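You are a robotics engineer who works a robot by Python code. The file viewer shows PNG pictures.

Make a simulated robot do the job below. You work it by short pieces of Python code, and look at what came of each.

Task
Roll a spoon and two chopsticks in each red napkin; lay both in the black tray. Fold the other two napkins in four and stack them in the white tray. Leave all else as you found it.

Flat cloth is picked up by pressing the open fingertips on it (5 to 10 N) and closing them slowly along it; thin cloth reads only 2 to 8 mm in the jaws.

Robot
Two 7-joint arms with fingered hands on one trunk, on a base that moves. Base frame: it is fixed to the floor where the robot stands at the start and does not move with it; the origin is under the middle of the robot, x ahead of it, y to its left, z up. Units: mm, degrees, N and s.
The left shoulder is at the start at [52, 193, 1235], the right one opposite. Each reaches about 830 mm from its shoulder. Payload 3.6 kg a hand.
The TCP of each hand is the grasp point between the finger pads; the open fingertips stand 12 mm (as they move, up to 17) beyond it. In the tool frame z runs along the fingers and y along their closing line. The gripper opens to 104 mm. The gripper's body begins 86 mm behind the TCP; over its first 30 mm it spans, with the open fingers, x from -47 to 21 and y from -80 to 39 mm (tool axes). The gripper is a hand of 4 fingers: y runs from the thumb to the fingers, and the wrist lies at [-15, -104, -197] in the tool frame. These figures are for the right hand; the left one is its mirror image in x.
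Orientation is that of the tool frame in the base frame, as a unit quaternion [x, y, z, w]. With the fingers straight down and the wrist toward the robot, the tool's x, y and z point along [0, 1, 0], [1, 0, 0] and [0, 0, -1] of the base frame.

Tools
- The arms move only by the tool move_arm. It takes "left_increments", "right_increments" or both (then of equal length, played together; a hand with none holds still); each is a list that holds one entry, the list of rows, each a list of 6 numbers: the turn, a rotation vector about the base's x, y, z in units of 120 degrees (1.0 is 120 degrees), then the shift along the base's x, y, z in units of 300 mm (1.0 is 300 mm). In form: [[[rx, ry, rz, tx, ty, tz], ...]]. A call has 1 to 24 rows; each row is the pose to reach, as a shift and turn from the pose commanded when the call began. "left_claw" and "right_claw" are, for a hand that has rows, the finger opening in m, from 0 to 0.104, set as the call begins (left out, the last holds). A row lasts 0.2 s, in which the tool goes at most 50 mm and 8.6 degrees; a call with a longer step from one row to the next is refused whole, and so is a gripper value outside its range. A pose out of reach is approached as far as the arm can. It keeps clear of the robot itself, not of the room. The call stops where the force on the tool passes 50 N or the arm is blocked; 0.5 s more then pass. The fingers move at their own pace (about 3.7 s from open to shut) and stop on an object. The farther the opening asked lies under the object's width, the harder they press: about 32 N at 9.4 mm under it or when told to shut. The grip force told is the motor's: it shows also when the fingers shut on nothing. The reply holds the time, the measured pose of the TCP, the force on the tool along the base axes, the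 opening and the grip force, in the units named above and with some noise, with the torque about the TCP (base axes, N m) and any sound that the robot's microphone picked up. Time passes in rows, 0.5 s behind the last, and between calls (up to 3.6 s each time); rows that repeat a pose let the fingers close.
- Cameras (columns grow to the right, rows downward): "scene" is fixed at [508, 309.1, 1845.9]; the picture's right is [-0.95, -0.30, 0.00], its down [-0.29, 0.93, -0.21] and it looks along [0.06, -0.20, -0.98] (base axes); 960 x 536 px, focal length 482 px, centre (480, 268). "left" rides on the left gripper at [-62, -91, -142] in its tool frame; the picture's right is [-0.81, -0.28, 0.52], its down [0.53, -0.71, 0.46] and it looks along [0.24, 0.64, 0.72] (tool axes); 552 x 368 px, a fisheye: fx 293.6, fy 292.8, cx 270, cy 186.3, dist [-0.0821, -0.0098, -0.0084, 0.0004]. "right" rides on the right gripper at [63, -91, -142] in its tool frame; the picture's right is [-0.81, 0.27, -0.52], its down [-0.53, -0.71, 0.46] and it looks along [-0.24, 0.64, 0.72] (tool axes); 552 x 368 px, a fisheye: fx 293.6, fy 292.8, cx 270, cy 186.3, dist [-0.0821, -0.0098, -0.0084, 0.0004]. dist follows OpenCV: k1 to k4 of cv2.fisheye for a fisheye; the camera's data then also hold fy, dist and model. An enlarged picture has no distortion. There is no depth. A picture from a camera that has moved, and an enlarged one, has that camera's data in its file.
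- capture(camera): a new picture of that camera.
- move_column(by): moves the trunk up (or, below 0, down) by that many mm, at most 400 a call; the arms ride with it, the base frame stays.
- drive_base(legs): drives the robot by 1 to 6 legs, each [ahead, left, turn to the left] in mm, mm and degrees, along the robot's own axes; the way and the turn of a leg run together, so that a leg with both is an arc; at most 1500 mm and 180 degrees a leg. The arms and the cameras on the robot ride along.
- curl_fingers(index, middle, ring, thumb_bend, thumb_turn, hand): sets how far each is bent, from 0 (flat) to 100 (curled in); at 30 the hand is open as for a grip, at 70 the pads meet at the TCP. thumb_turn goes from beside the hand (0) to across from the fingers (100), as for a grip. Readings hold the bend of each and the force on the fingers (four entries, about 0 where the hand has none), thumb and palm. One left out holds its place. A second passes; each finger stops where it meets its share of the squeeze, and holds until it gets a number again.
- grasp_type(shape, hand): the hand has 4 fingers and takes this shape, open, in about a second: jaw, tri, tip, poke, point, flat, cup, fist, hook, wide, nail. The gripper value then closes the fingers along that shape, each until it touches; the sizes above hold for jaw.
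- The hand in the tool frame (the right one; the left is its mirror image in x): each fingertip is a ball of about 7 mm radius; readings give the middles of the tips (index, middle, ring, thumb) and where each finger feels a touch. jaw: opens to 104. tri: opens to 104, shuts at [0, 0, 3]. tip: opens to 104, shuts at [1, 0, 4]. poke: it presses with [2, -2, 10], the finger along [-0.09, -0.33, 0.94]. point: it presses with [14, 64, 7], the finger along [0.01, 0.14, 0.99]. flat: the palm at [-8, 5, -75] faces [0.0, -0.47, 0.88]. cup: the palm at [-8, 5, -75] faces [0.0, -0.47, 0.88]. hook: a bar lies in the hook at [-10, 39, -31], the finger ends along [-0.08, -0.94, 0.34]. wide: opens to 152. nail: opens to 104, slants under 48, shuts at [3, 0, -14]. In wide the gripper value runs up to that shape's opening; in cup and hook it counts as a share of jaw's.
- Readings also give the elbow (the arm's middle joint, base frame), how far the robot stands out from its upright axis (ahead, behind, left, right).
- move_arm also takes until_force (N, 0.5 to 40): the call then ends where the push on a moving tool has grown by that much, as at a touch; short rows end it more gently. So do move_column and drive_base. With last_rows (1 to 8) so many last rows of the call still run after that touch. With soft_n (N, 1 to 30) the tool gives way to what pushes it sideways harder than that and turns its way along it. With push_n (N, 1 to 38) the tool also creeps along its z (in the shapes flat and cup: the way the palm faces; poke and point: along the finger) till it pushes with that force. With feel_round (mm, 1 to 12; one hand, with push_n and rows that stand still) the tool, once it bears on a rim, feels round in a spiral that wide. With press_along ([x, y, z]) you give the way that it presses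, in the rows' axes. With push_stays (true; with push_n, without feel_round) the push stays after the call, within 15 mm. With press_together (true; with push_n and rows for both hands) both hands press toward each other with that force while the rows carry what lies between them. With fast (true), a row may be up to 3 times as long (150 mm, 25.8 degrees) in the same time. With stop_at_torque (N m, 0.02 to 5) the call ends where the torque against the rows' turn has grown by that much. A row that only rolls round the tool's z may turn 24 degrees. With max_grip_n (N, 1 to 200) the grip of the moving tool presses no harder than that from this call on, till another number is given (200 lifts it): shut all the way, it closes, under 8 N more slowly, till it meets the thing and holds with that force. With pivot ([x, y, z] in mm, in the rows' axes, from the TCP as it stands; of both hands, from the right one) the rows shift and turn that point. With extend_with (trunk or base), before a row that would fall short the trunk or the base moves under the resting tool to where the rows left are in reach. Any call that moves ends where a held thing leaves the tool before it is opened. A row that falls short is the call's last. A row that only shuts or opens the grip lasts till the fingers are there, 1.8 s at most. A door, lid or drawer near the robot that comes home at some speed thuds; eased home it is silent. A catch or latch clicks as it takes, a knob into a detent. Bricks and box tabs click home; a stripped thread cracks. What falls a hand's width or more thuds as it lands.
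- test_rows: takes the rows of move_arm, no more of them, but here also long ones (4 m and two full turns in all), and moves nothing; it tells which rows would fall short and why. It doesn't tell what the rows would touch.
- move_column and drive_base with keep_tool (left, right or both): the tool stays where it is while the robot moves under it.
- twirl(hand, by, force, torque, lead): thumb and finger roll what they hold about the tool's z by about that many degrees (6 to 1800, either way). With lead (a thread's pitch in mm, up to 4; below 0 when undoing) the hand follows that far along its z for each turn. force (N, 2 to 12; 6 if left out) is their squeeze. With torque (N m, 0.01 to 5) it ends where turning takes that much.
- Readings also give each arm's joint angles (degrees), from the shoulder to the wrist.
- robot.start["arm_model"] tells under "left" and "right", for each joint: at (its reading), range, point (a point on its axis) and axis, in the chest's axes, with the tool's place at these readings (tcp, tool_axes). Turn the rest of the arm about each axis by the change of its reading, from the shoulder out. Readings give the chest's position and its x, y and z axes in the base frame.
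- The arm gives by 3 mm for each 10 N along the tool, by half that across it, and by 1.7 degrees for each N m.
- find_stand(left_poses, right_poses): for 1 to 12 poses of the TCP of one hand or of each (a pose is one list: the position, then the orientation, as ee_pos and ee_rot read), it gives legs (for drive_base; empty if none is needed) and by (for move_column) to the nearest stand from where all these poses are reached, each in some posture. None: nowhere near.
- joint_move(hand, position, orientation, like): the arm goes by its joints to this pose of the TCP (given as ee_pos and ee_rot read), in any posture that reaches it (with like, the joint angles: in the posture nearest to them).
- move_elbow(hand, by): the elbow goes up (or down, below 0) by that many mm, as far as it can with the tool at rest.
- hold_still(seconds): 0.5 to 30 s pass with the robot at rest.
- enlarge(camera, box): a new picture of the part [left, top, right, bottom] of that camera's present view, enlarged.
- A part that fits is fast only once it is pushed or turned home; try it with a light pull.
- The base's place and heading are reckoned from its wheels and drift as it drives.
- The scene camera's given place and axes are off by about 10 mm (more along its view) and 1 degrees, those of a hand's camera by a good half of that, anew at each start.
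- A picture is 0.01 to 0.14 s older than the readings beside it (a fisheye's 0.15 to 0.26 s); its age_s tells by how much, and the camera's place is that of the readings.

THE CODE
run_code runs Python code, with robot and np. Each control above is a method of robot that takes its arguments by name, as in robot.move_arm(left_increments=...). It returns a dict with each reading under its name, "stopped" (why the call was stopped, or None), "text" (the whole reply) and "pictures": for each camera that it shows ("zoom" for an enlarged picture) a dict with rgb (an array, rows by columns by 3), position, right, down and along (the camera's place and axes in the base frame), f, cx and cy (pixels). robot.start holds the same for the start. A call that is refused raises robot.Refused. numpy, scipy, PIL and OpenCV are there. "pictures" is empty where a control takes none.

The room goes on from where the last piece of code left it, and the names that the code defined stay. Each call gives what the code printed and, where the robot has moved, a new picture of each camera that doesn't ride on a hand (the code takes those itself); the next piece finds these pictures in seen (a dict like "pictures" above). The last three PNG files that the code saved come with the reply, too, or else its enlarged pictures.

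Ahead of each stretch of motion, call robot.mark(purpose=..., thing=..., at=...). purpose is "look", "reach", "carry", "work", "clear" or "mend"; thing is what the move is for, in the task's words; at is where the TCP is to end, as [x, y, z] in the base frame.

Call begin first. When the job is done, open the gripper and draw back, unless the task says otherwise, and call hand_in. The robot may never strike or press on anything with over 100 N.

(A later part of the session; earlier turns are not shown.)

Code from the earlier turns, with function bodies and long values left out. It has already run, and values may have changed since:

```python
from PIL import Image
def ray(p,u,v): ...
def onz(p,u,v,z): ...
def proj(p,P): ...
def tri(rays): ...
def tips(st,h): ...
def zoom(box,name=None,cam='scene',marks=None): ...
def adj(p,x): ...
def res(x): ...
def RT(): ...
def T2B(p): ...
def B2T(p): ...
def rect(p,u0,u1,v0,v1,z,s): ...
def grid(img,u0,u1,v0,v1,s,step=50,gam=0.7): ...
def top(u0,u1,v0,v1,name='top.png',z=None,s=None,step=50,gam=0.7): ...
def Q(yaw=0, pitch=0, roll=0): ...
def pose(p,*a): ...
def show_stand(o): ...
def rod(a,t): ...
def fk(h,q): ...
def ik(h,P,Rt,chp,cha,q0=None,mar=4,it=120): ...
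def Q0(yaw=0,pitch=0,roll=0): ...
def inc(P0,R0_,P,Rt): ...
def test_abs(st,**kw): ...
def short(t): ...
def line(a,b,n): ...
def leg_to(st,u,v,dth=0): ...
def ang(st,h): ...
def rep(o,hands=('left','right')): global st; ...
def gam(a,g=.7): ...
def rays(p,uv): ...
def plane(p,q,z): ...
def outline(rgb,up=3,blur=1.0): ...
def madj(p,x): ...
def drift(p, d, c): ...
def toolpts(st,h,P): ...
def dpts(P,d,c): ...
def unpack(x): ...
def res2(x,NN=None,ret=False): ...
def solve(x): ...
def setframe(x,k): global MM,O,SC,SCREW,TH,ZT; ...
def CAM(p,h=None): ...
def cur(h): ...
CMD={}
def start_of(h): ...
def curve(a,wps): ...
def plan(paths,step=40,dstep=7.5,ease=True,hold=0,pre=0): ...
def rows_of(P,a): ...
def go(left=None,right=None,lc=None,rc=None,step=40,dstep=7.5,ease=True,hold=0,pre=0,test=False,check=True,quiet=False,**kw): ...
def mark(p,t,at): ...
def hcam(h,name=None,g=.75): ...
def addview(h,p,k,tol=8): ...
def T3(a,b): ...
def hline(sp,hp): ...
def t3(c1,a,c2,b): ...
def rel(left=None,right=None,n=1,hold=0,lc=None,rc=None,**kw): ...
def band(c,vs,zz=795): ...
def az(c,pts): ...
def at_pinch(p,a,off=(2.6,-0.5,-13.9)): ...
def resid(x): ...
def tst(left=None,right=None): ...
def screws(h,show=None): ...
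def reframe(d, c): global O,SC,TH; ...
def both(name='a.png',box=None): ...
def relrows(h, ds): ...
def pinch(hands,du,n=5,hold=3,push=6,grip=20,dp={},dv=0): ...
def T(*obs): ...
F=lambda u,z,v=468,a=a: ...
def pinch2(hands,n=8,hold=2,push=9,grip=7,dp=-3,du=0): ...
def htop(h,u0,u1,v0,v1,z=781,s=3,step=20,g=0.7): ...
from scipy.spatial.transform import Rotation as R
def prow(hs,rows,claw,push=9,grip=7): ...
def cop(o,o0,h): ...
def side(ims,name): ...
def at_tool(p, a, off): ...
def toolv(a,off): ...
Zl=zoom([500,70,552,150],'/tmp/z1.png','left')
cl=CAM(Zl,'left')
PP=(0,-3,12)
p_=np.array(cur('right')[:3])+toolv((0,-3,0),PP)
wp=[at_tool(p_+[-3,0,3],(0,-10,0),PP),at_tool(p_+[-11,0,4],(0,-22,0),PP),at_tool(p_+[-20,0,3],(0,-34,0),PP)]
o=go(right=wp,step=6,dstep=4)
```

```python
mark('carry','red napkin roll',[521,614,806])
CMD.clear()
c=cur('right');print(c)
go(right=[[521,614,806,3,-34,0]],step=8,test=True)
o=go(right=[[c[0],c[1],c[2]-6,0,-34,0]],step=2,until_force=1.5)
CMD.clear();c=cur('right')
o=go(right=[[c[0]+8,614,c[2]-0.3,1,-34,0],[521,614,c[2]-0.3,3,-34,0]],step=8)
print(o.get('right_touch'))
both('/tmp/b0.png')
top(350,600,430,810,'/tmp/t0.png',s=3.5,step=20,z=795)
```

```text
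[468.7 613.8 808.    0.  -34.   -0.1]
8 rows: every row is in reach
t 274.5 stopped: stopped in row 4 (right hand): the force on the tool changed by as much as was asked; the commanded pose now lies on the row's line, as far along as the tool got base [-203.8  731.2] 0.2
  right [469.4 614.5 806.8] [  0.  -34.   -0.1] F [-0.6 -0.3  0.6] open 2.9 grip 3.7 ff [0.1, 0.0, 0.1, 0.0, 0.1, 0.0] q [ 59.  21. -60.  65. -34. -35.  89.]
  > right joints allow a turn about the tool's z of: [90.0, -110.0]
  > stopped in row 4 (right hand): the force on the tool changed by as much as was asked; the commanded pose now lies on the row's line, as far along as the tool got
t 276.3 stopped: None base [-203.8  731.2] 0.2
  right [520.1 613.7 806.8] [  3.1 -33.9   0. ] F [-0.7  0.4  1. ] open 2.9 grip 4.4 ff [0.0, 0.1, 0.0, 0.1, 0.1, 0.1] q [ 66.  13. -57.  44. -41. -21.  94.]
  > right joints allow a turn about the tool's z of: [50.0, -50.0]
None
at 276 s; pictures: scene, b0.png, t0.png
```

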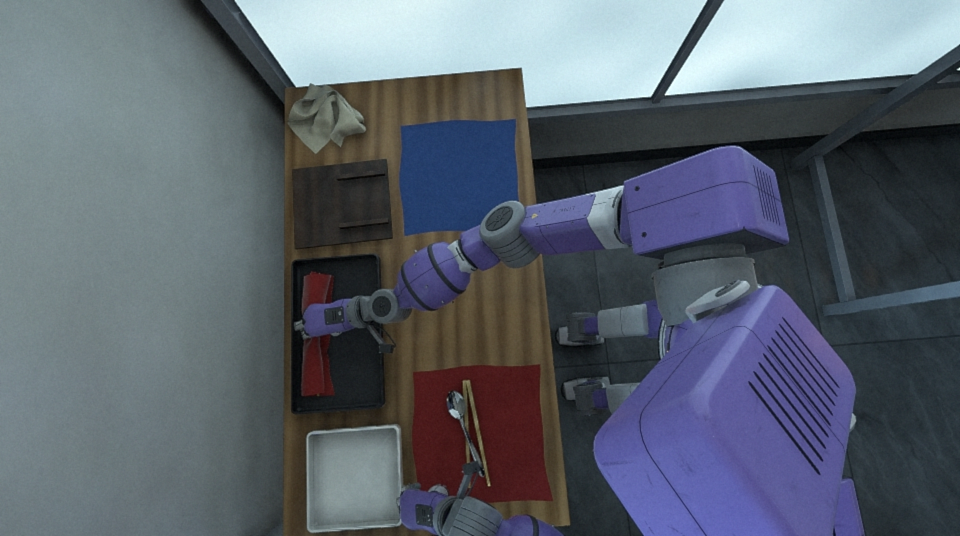

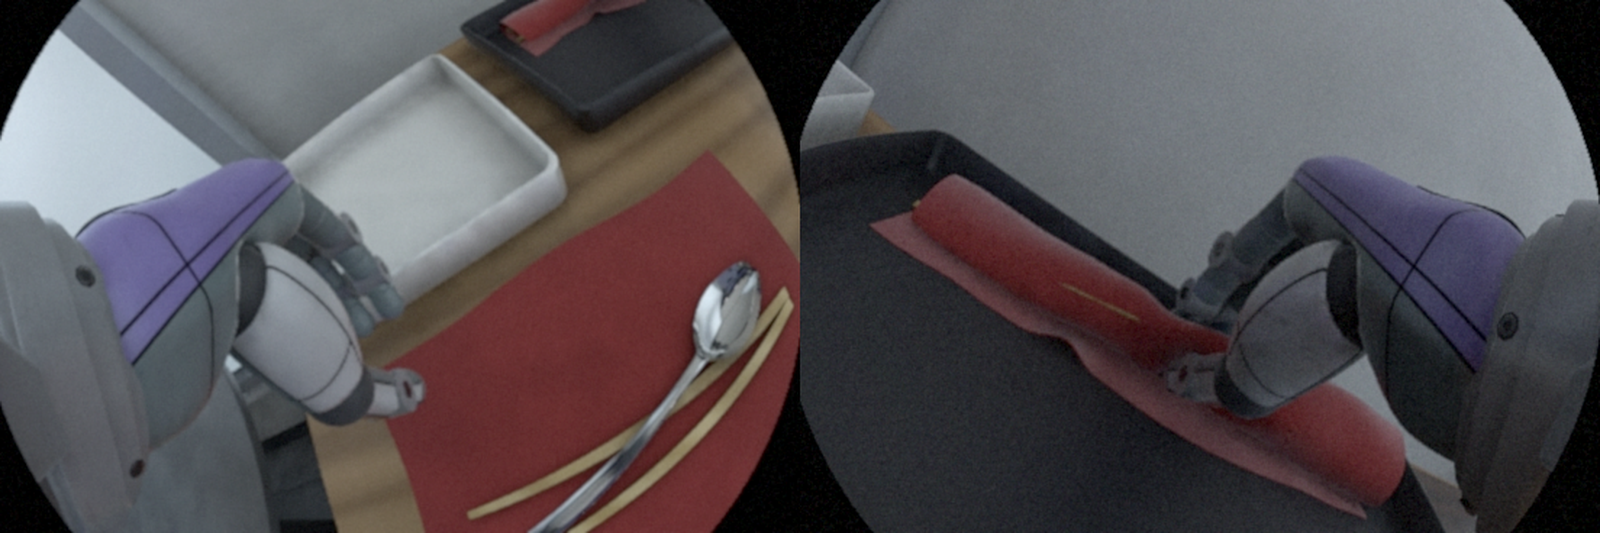

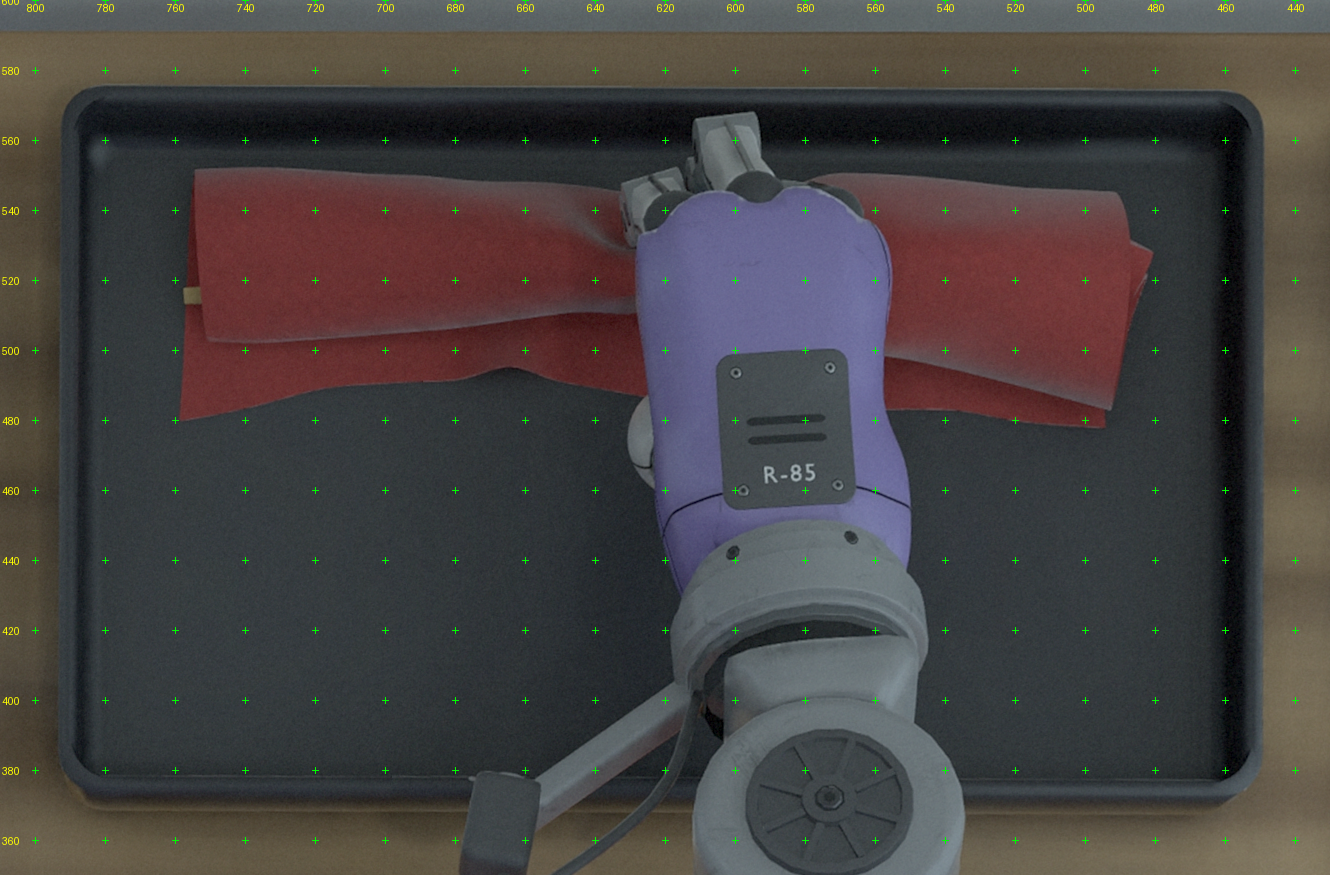

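```python
mark('clear','red napkin roll',[440,640,880])
o=go(right=[[518.5,613.7,809,3,-33,0]],rc=26,step=2,hold=2,quiet=True)
o=go(right=[[509,614,828,2,-28,0],[480,622,862,1,-18,0],[400,670,872,0,-6,0]],step=25)
both('/tmp/b0.png')
top(350,600,430,810,'/tmp/t0.png',s=3.5,step=20,z=795)
zoom([340,0,460,60],'/tmp/z1.png','left')
```

```text
t 279.4 stopped: None base [-203.8  731.2] 0.2
  right [399.7 669.4 871.7] [ 0.1 -6.3 -0. ] F [-0.2  0.2 -0.5] open 25.9 grip 0.0 ff [0.0, 0.0, 0.0, 0.0, 0.0, 0.0] q [ 76.  26. -71.  87.  20. -67.  63.]
  > right joints allow a turn about the tool's z of: [90.0, -100.0]
at 279 s; pictures: scene, b0.png, t0.png, z1.png
```

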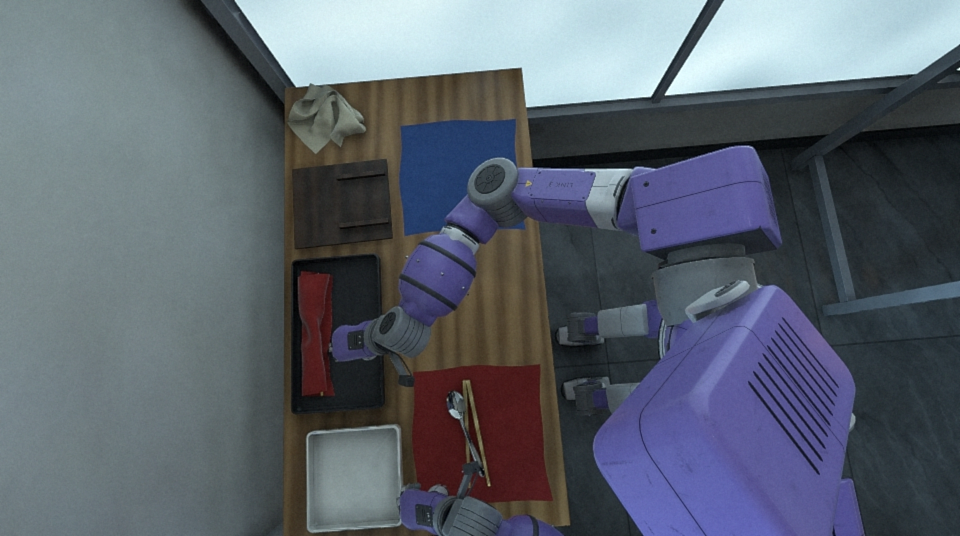

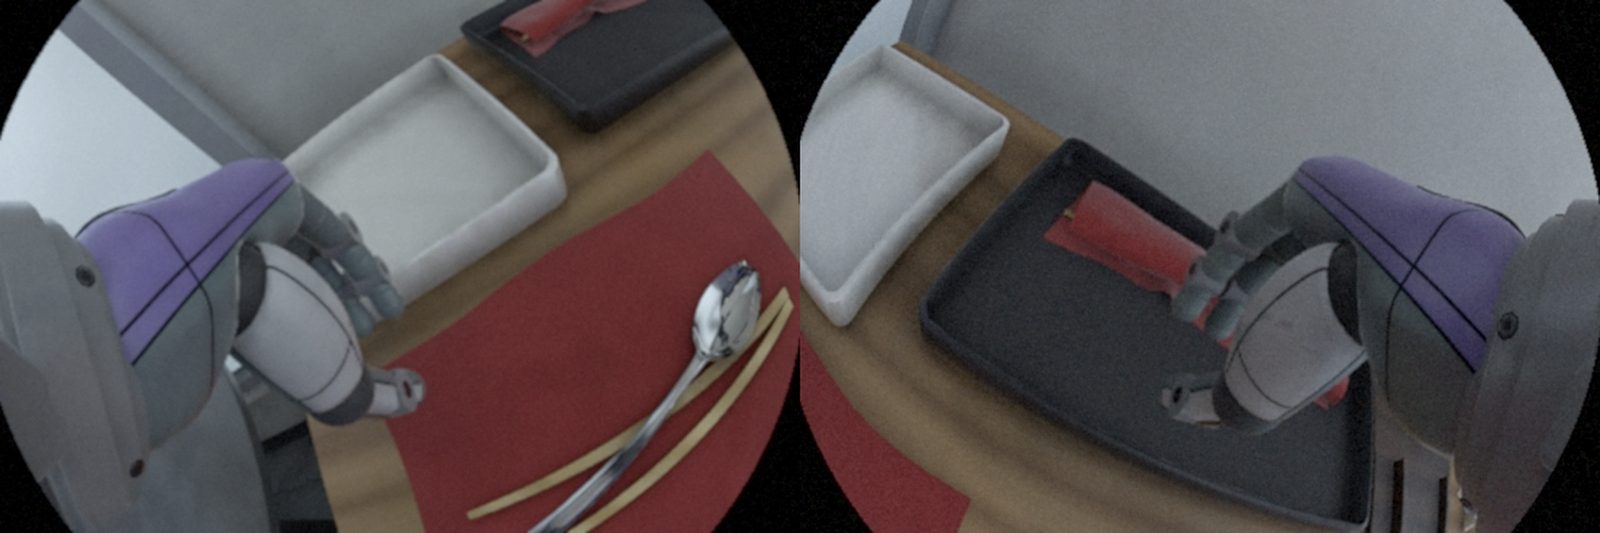

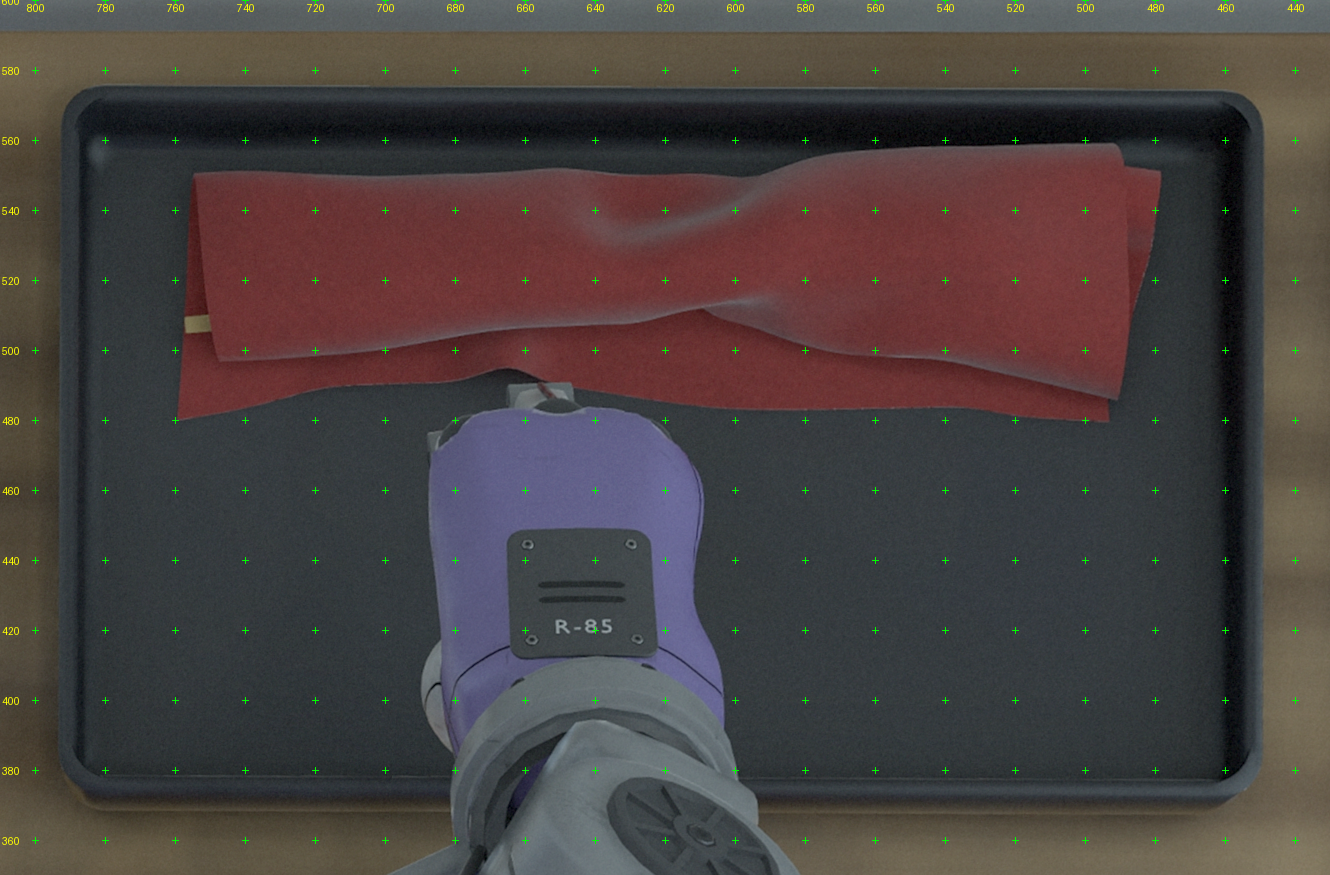

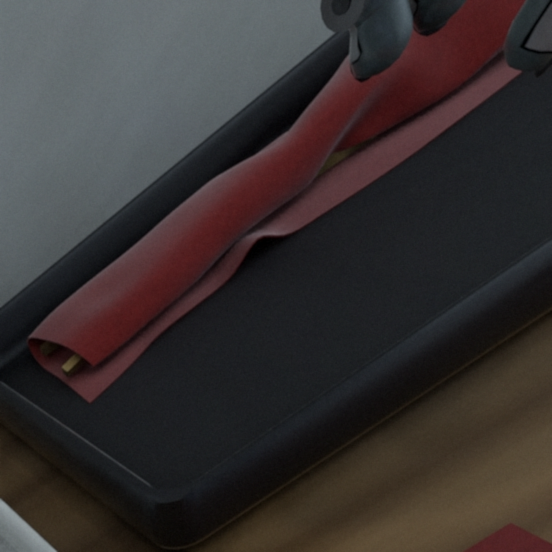

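```python
def zsave(box,cam,name,g=0.6,size=None):
    Z=zoom(box,name,cam); im=Image.fromarray(gam(Z['rgb'],g))
    if size: im=im.resize((size,int(size*im.height/im.width)),Image.LANCZOS)
    im.save(name); return Z
Zl=zsave([385,0,445,35],'left','/tmp/z1.png',0.55,900)
Zl2=zsave([340,5,385,45],'left','/tmp/z2.png',0.55,900)
Zr=zsave([160,110,330,260],'right','/tmp/z3.png',0.55,900)
```

```text
at 279 s; pictures: z1.png, z2.png, z3.png
```

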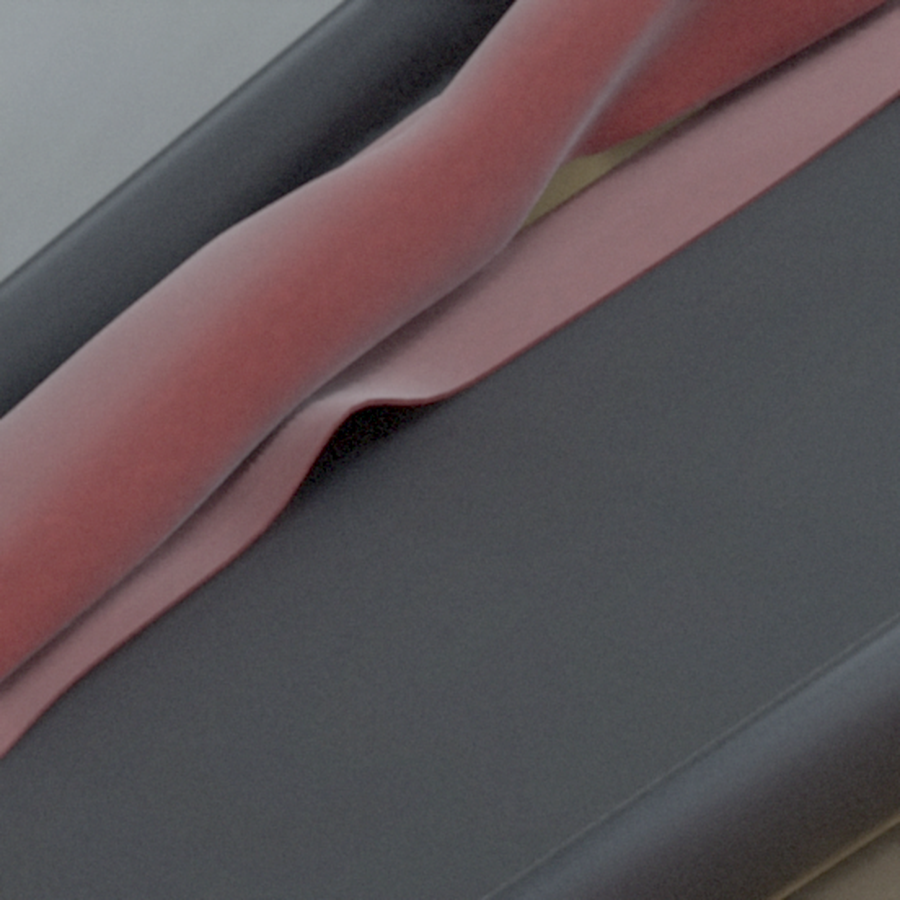

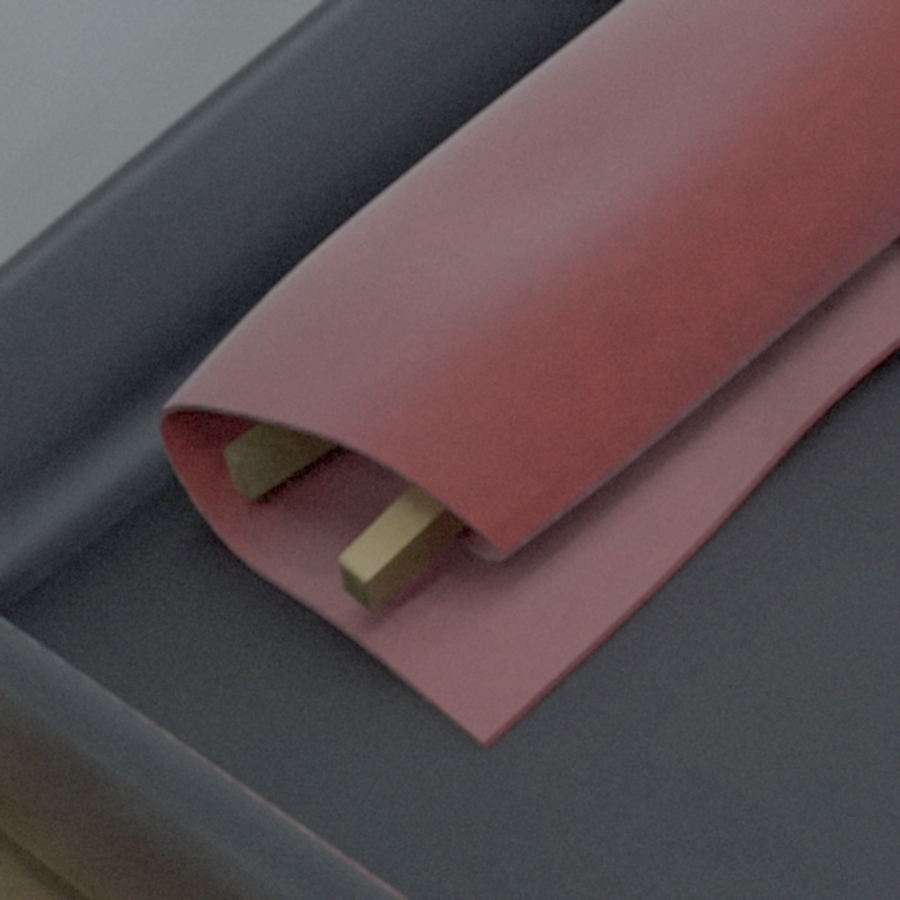

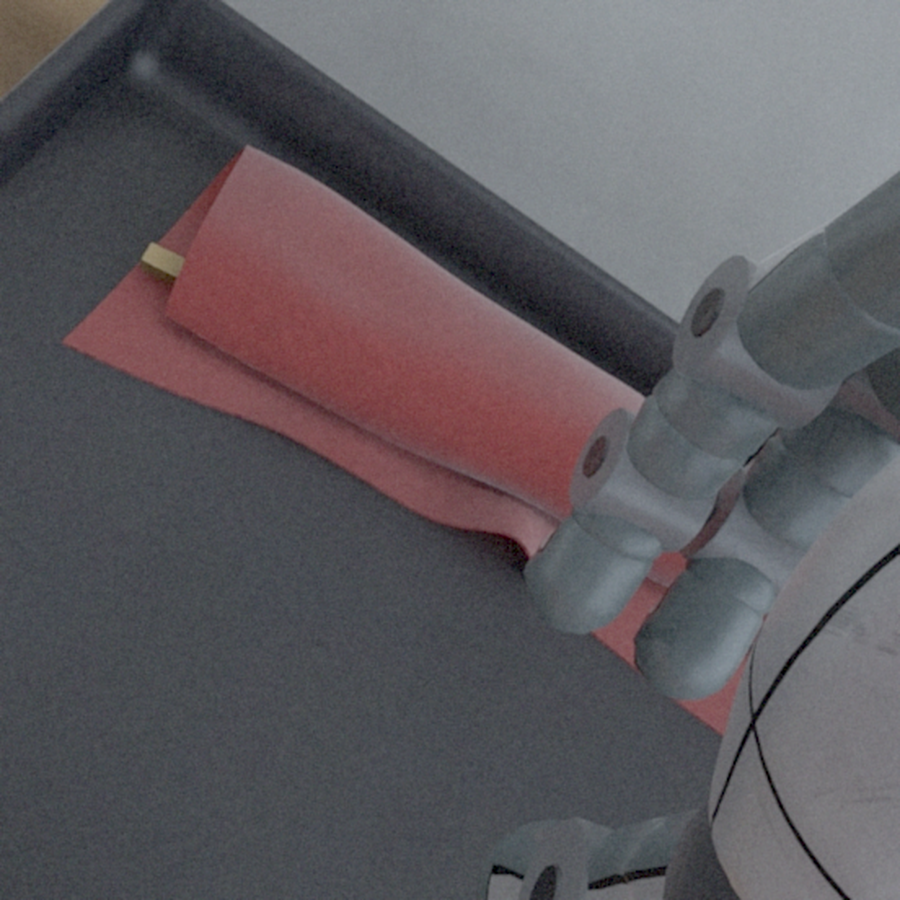

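```python
def copy_(o,o0,h):
    F1=np.array(o[h+'_force'])-np.array(o0[h+'_force'])
    M=np.array(o[h+'_moment'])-np.array(o0[h+'_moment'])
    Rt=R.from_quat(o[h+'_ee_rot']); Ft=Rt.inv().apply(F1);Mt=Rt.inv().apply(M)*1000
    return (Mt[0]+12*Ft[1])/Ft[2], -Ft[2]
def press(hs,Z0,push=8,lim=11,tries=2):
    o=prow(hs,[[0,0,0,0,0]]*4,None,push=push,grip=200)
    for t in range(tries):
        y={h:copy_(o,Z0,h) for h in hs}; print('cop',{h:np.round(y[h],1).tolist() for h in hs})
        if all(abs(y[h][0])<lim and y[h][1]>4 for h in hs): return o,True
        dp={h:(float(np.clip(-y[h][0]/28,-1,1)) if abs(y[h][0])>=lim*0.7 and y[h][1]>3 else 0) for h in hs}
        o=prow(hs,{h:[[0,0,0,0,dp[h]]]*3 for h in hs},None,push=push,grip=200)
    y={h:copy_(o,Z0,h) for h in hs}; print('cop',{h:np.round(y[h],1).tolist() for h in hs})
    return o,all(abs(y[h][0])<lim+4 for h in hs)
mark('reach','red napkin',[283,860,793])
CMD.clear()
o=go(left=[[282,951,840,0,1,0],[284.5,953,815,0,1,0],[284.5,953,797,0,1,0]],right=[[310,745,850,0,-1,0],[282,765,815,0,0.7,0],[281.5,765,797,0,0.7,0]],lc=27,rc=27,step=25,hold=1)
Z0=o
o,ok=press(['left','right'],Z0); print(ok)
both('/tmp/b1.png',box=[160,130,380,350])
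```

```text
t 281.8 stopped: None base [-203.8  731.2] 0.2
  left [284.5 953.  797.1] [-0.  1.  0.] F [ 0.2 -0.2  0. ] open 28.1 grip 0.0 ff [0.0, 0.1, 0.0, 0.0, 0.0, 0.1] q [ 34.  38. -29. 104.  19. -65.  35.]
  right [281.4 764.9 797. ] [-0.   1.1  0.2] F [-1.  -0.4  0.5] open 27.0 grip 0.1 ff [0.0, 0.0, 0.0, 0.1, 0.0, 0.0] q [ 67.  16. -78.  92.  13. -78.  76.]
  > left joints allow a turn about the tool's z of: [190.0, -60.0]
  > right joints allow a turn about the tool's z of: [90.0, -130.0]
t 283.1 stopped: None base [-203.7  731.1] 0.2
  left [285.5 952.1 792.2] [-0.   0.2 -0.1] F [ 0.6 -0.8  9.7] open 27.4 grip 0.0 ff [0.1, 0.0, 0.1, 0.1, 0.1, 0.0] q [ 34.  37. -29. 103.  18. -63.  35.]
  right [281.9 765.5 791.5] [-0.   0.6  0.4] F [-0.  -0.3  8.5] open 28.1 grip 0.1 ff [0.0, 0.0, 0.1, 0.0, 0.0, 0.1] q [ 66.  16. -78.  90.  12. -77.  76.]
  > left joints allow a turn about the tool's z of: [180.0, -60.0]
  > right joints allow a turn about the tool's z of: [90.0, -130.0]
left [0.02, -0.19, 0.01] [[-4.6, 19.0, 4.1], [10.8, 19.2, 4.1], [27.7, 21.7, -0.8], [-0.1, -20.7, 2.7]] None
right [0.04, -0.17, -0.01] [[9.5, 19.2, 4.2], [-9.4, 20.4, 2.9], [-25.1, -7.2, -55.7], [0.5, -21.1, 3.6]] None
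cop {'left': [19.7, 9.7], 'right': [10.3, 8.0]}
t 284.2 stopped: None base [-203.8  731.2] 0.2
  left [284.9 953.1 792.4] [-0.   0.1 -0.1] F [-0.3  1.1  7.7] open 28.1 grip 0.0 ff [0.0, 0.0, 0.0, 0.1, 0.1, 0.0] q [ 33.  37. -29. 104.  18. -63.  35.]
  right [281.7 765.8 791.8] [0.1 0.2 0.1] F [-2.2  0.   8.6] open 27.4 grip 0.0 ff [0.0, 0.0, 0.0, 0.1, 0.0, 0.0] q [ 66.  16. -79.  91.  11. -77.  76.]
  > left joints allow a turn about the tool's z of: [190.0, -60.0]
  > right joints allow a turn about the tool's z of: [90.0, -130.0]
left [0.03, -0.12, 0.04] [[-6.5, 20.9, 4.1], [11.1, 20.8, 3.2], [27.7, 21.7, -0.8], [-0.1, -20.7, 2.7]] None
right [0.04, -0.26, -0.02] [[8.1, 20.4, 3.6], [-8.2, 19.8, 4.1], [-25.1, -7.2, -55.7], [0.3, -21.5, 3.1]] None
cop {'left': [18.2, 7.7], 'right': [23.8, 8.1]}
t 285.3 stopped: None base [-203.8  731.2] 0.2
  left [284.8 952.7 792.2] [-0.1 -0.5 -0.2] F [-0.1  0.1  7.9] open 28.1 grip 0.0 ff [0.0, 0.1, 0.0, 0.0, 1.0, 0.1] q [ 33.  37. -29. 104.  17. -62.  36.]
  right [281.  765.7 791.9] [ 0.3 -0.3  0.4] F [-1.9 -0.4  7.9] open 28.1 grip 0.0 ff [0.0, 0.0, 0.1, 0.0, 0.0, 0.1] q [ 66.  16. -79.  91.  10. -77.  77.]
  > left joints allow a turn about the tool's z of: [190.0, -60.0]
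  > right joints allow a turn about the tool's z of: [90.0, -70.0]
left [0.01, 0.06, 0.01] [[-6.5, 20.9, 4.1], [11.3, 20.4, 4.2], [27.7, 21.7, -0.8], [-0.1, -20.7, 2.7]] [None, None, None, [-4.0, -24.4, 12.2]]
right [0.04, -0.22, -0.03] [[10.0, 21.1, 4.0], [-8.8, 20.8, 4.0], [-25.1, -7.2, -55.7], [0.3, -21.5, 3.1]] None
cop {'left': [-5.0, 7.9], 'right': [20.2, 7.4]}
False
at 285 s; pictures: scene, b1.png
```

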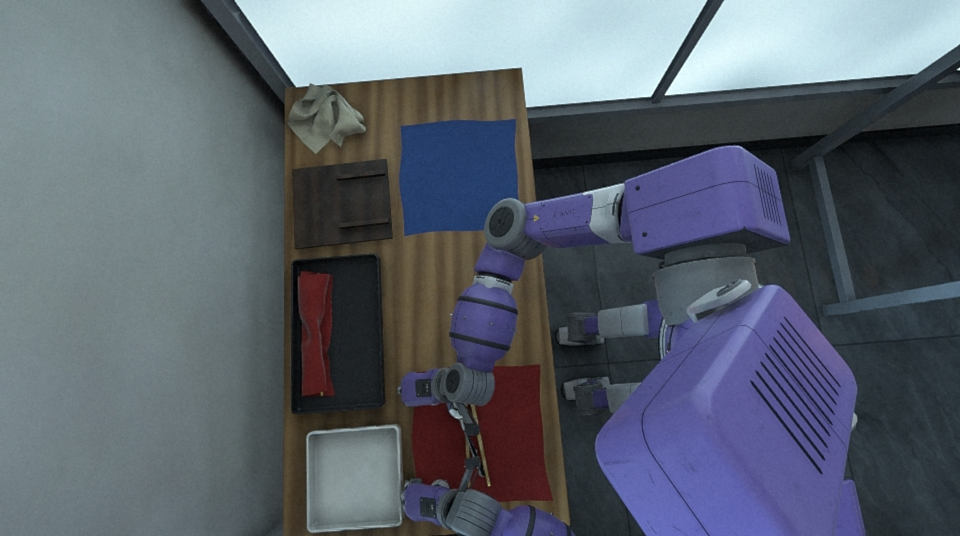

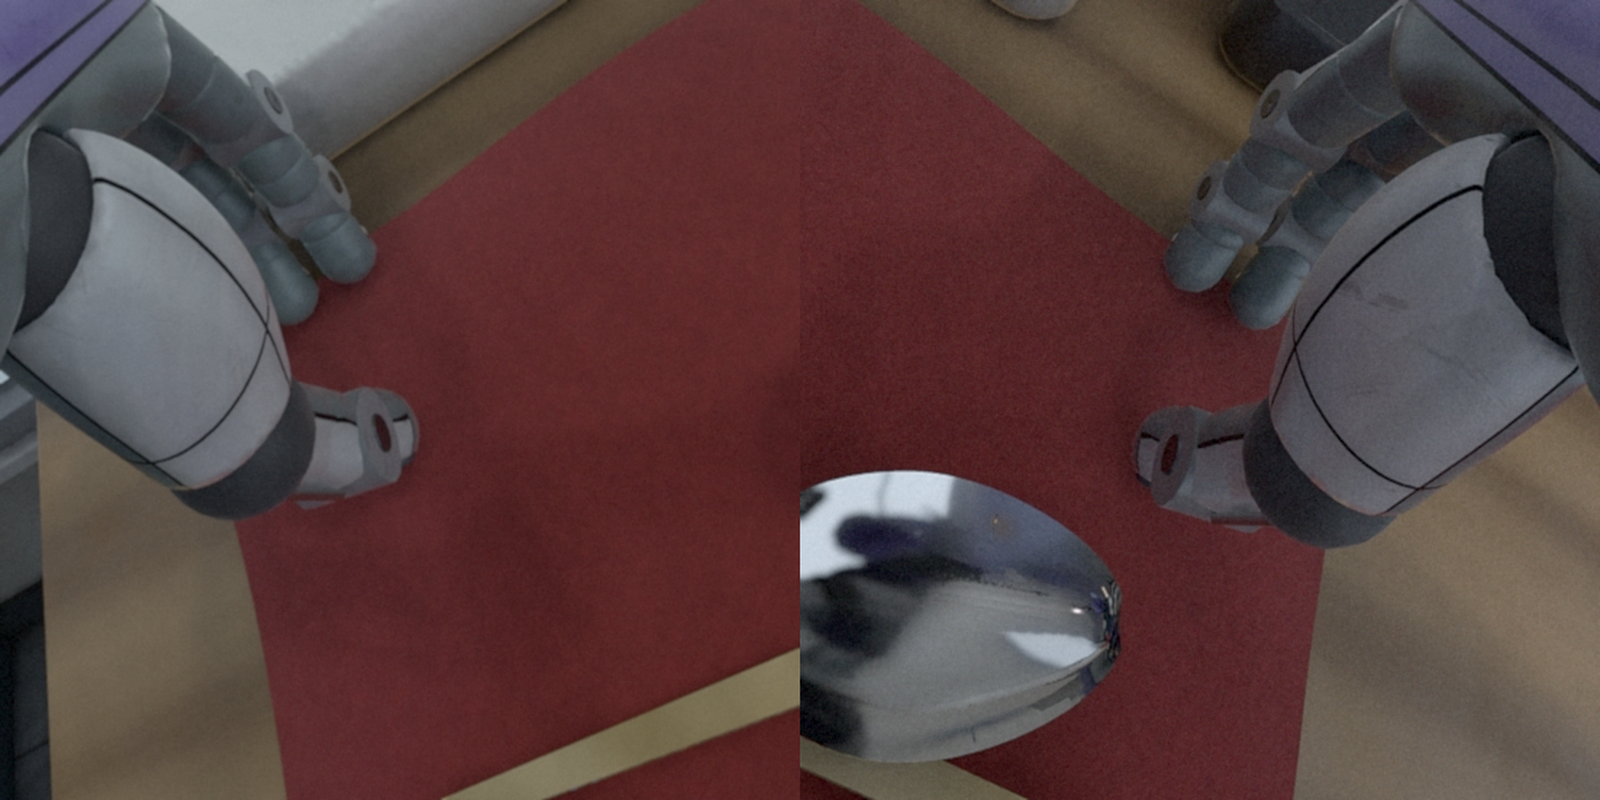

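```python
mark('work','red napkin',[283,860,792])
o=prow(['left','right'],{'left':[[0,0,0,0,0]]*3,'right':[[0,0,0,0,-0.7]]*3},None,push=8,grip=200)
y={h:copy_(o,Z0,h) for h in ['left','right']}; print(y)
if all(abs(v[0])<17 for v in y.values()):
    o=prow(['left','right'],[[0,0,0,0,0]]*8,0,push=8,grip=14)
both('/tmp/b1.png',box=[160,130,380,350])
```

```text
t 286.3 stopped: None base [-203.8  731.2] 0.2
  left [284.8 952.6 792.6] [-0.  -0.5 -0.2] F [ 0.1 -0.   8.8] open 25.6 grip 0.1 ff [0.0, 0.1, 0.1, 0.1, 1.4, 0.0] q [ 33.  37. -29. 104.  18. -63.  36.]
  right [280.9 765.6 792.4] [-0.2 -0.7  0.4] F [-1.1 -0.   8.9] open 25.6 grip 0.1 ff [0.1, 0.1, 0.1, 0.1, 1.1, 0.0] q [ 66.  16. -79.  91.  10. -77.  77.]
  > left joints allow a turn about the tool's z of: [190.0, -60.0]
  > right joints allow a turn about the tool's z of: [90.0, -70.0]
left [-0.05, 0.12, 0.04] [[-6.5, 20.9, 4.1], [10.7, 20.6, 3.7], [27.7, 21.7, -0.8], [-0.1, -20.7, 2.7]] [None, None, None, [-3.6, -23.9, 12.6]]
right [-0.06, 0.07, 0.0] [[10.0, 21.1, 4.0], [-9.6, 21.1, 5.5], [-25.1, -7.2, -55.7], [0.1, -22.1, 2.8]] [None, None, None, [3.9, -24.8, 12.9]]
{'left': (np.float64(-13.501789118732425), np.float64(8.800516064508063)), 'right': (np.float64(-19.880013754709122), np.float64(8.397951934295394))}
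at 286 s; pictures: scene, b1.png
```

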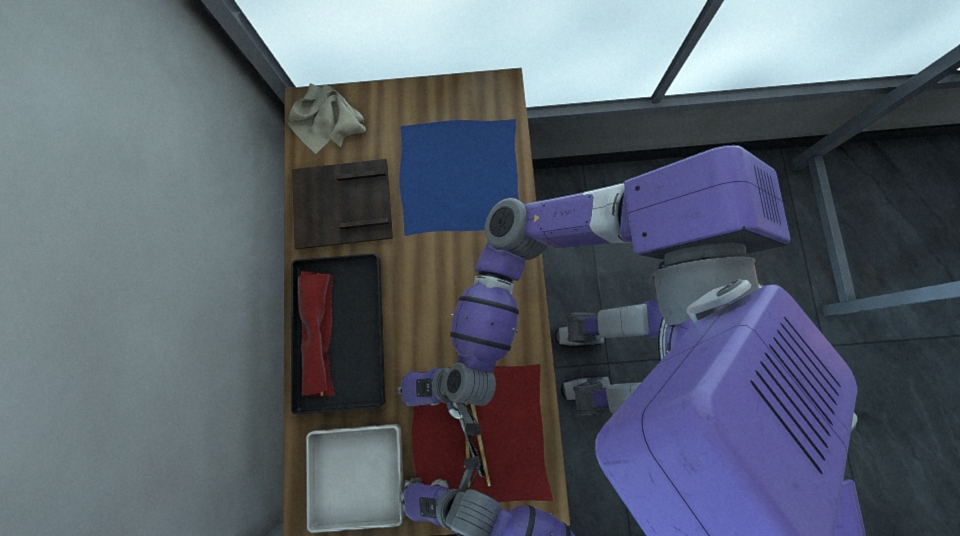

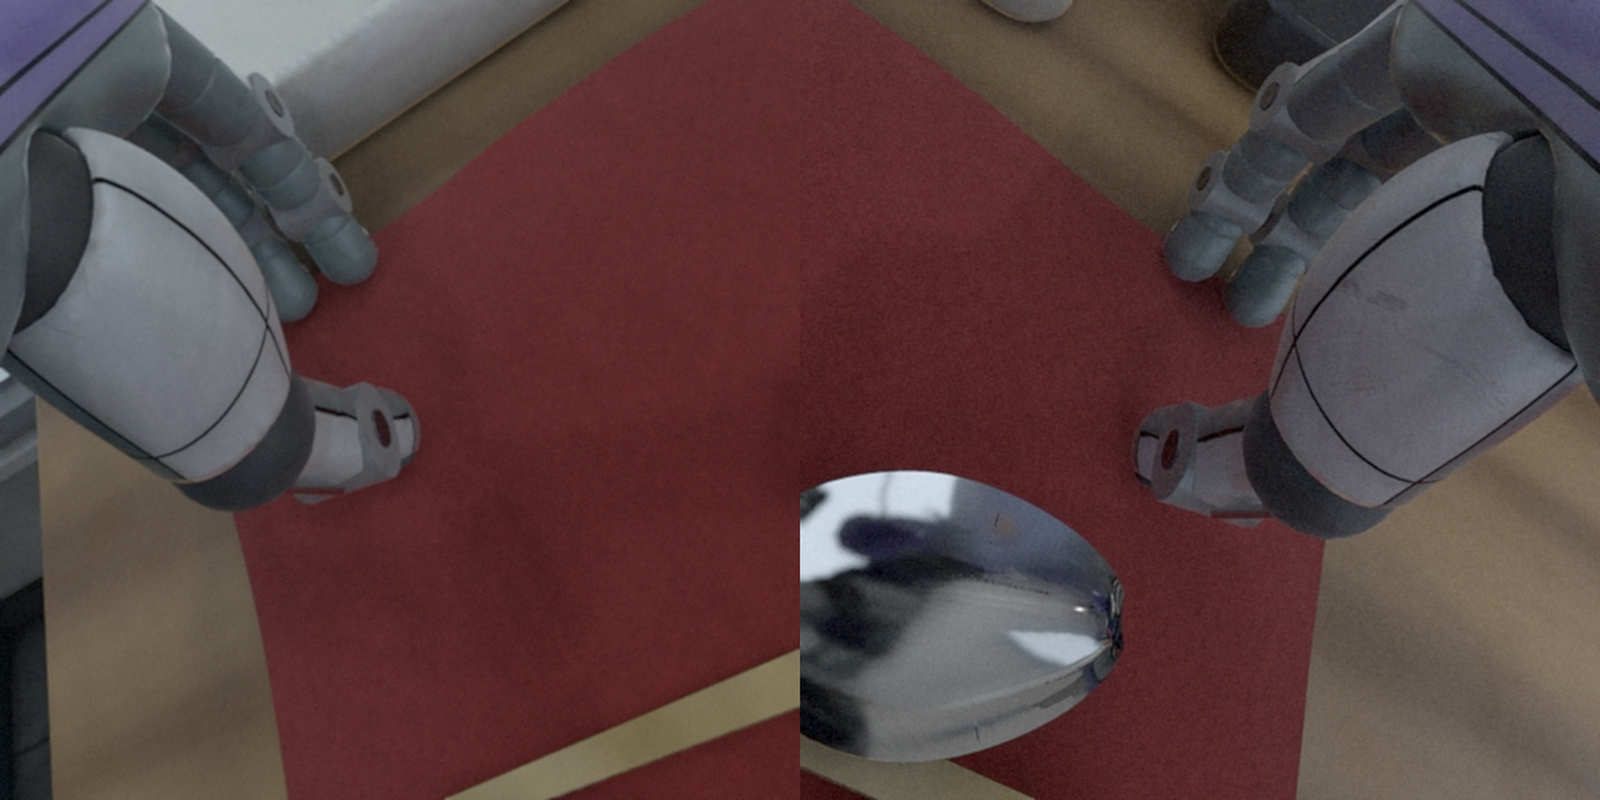

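```python
o=prow(['left','right'],{'left':[[0,0,0,0,0.25]]*8,'right':[[0,0,0,0,0.35]]*8},0,push=8,grip=14)
both('/tmp/b1.png',box=[160,130,380,350])
```

```text
t 288.4 stopped: None base [-203.7  731.1] 0.2
  left [284.2 951.6 793.2] [-0.1 -0.5 -0.3] F [-0.9 -2.4  7.2] open 0.0 grip 14.1 ff [0.0, 0.1, 0.1, 0.0, 1.1, 0.1] q [ 33.  37. -29. 104.  18. -63.  36.]
  right [280.7 766.  792.4] [ 0.1 -0.6  0.4] F [-1.7  1.   7.1] open 0.0 grip 13.6 ff [0.0, 0.0, 0.0, 0.1, 0.1, 0.0] q [ 66.  16. -79.  91.  10. -77.  77.]
  > left joints allow a turn about the tool's z of: [190.0, -60.0]
  > right joints allow a turn about the tool's z of: [90.0, -70.0]
left [-0.02, 0.03, 0.04] [[-4.2, 3.1, 4.2], [10.9, 1.6, 4.0], [27.8, -0.1, -0.3], [1.1, -7.9, 4.5]] [None, None, None, [-1.8, -13.2, 13.1]]
right [0.0, -0.03, -0.03] [[9.3, 1.9, 4.0], [-7.2, 2.2, 3.3], [-25.3, -6.8, -61.6], [0.4, -6.5, 3.6]] None
at 289 s; pictures: scene, b1.png
```

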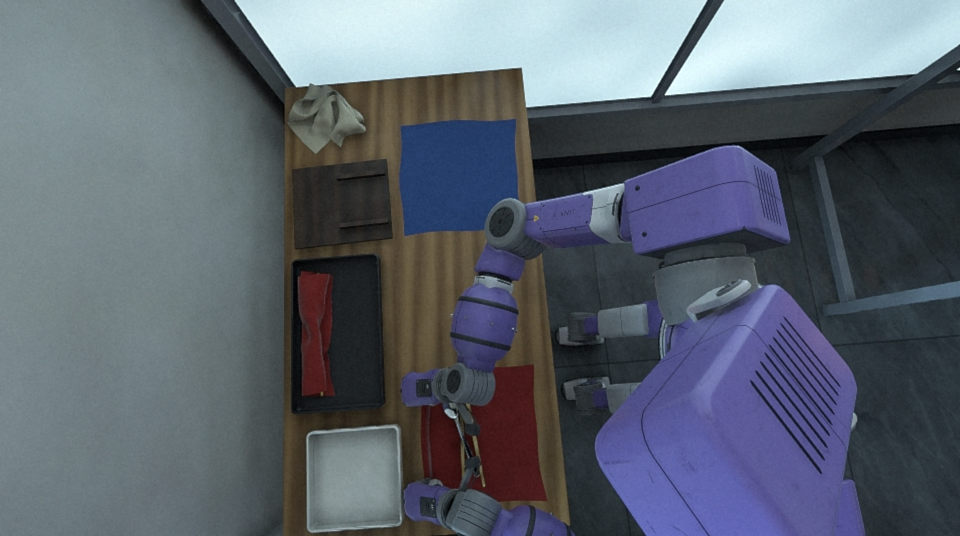

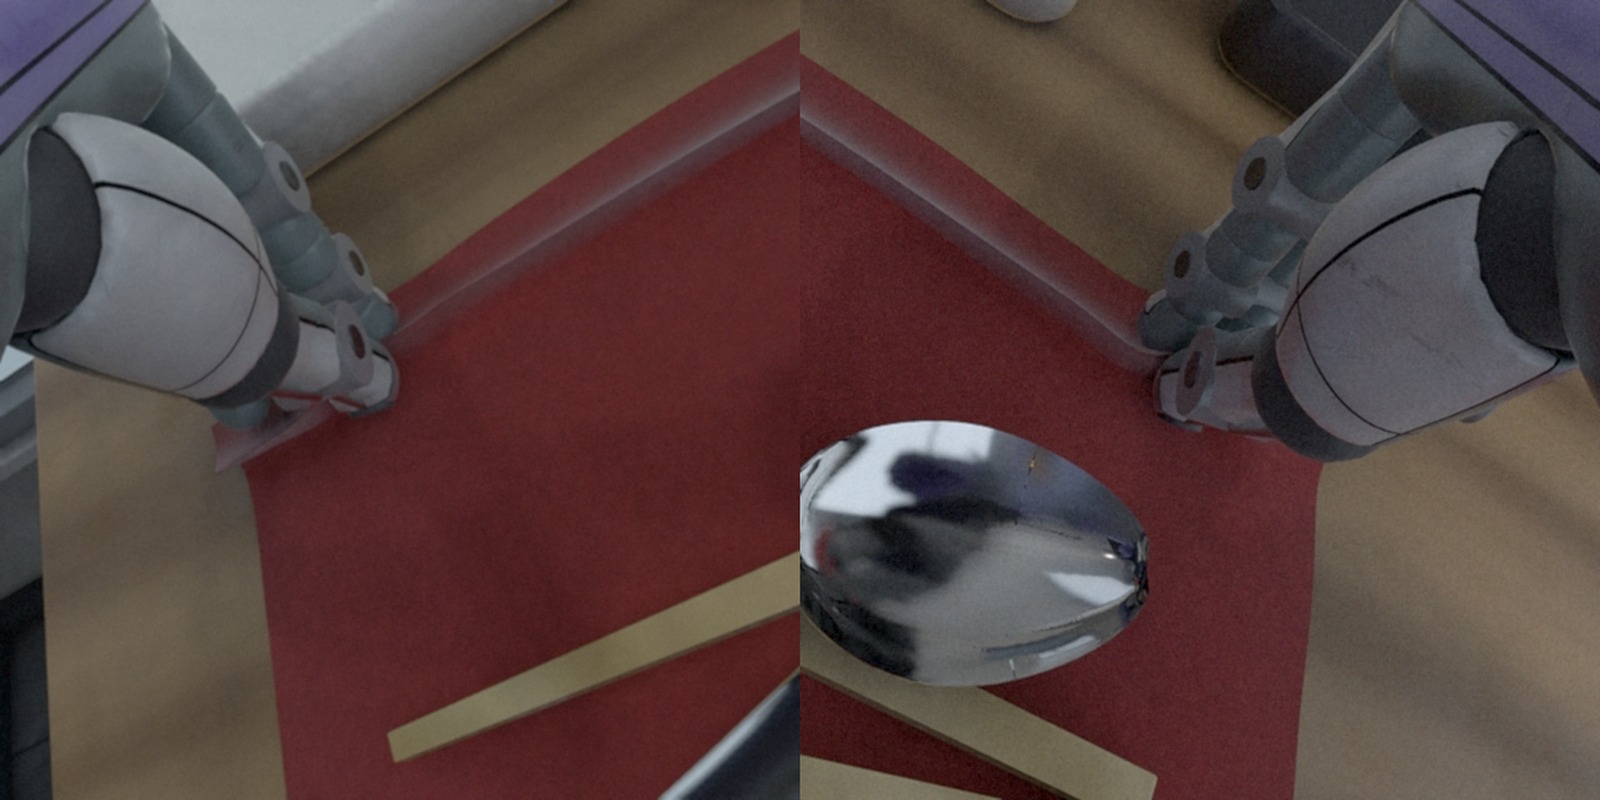

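```python
CMD.clear()
mark('work','red napkin',[165,860,805])
wl=[[276,952,808,0,-2,0],[250,952,821,0,-5,0],[210,952,821,0,-8,0],[180,952,812,0,-10,0]]
wr=[[273,766,809,0,-2,0],[247,766,823,0,-5,0],[207,766,823,0,-8,0],[177,766,814,0,-10,0]]
go(left=wl,right=wr,step=9,test=True)
o=go(left=wl,right=wr,step=9,max_grip_n=16)
both('/tmp/b0.png')
top(20,340,700,1030,'/tmp/t0.png',s=3,step=20,z=785)
```

```text
15 rows: every row is in reach
t 292.0 stopped: None base [-203.8  731.2] 0.2
  left [179.6 953.2 807.9] [ 0.1 -9.5  0.3] F [-0.  -2.  -0.2] open 0.0 grip 16.2 ff [0.0, 0.0, 0.0, 0.0, 0.0, 0.0] q [  5.  44. -21. 127.  -2. -56.  48.]
  right [177.7 765.  810.9] [-0.3 -9.8 -0.1] F [-0.3  1.8 -0.4] open 0.0 grip 16.2 ff [0.1, 0.0, 0.0, 0.0, 0.0, 0.0] q [ 58.  20. -88. 113. -10. -93.  88.]
  > left joints allow a turn about the tool's z of: [280.0, -60.0]
  > right joints allow a turn about the tool's z of: [70.0, -100.0]
at 293 s; pictures: scene, b0.png, t0.png
```

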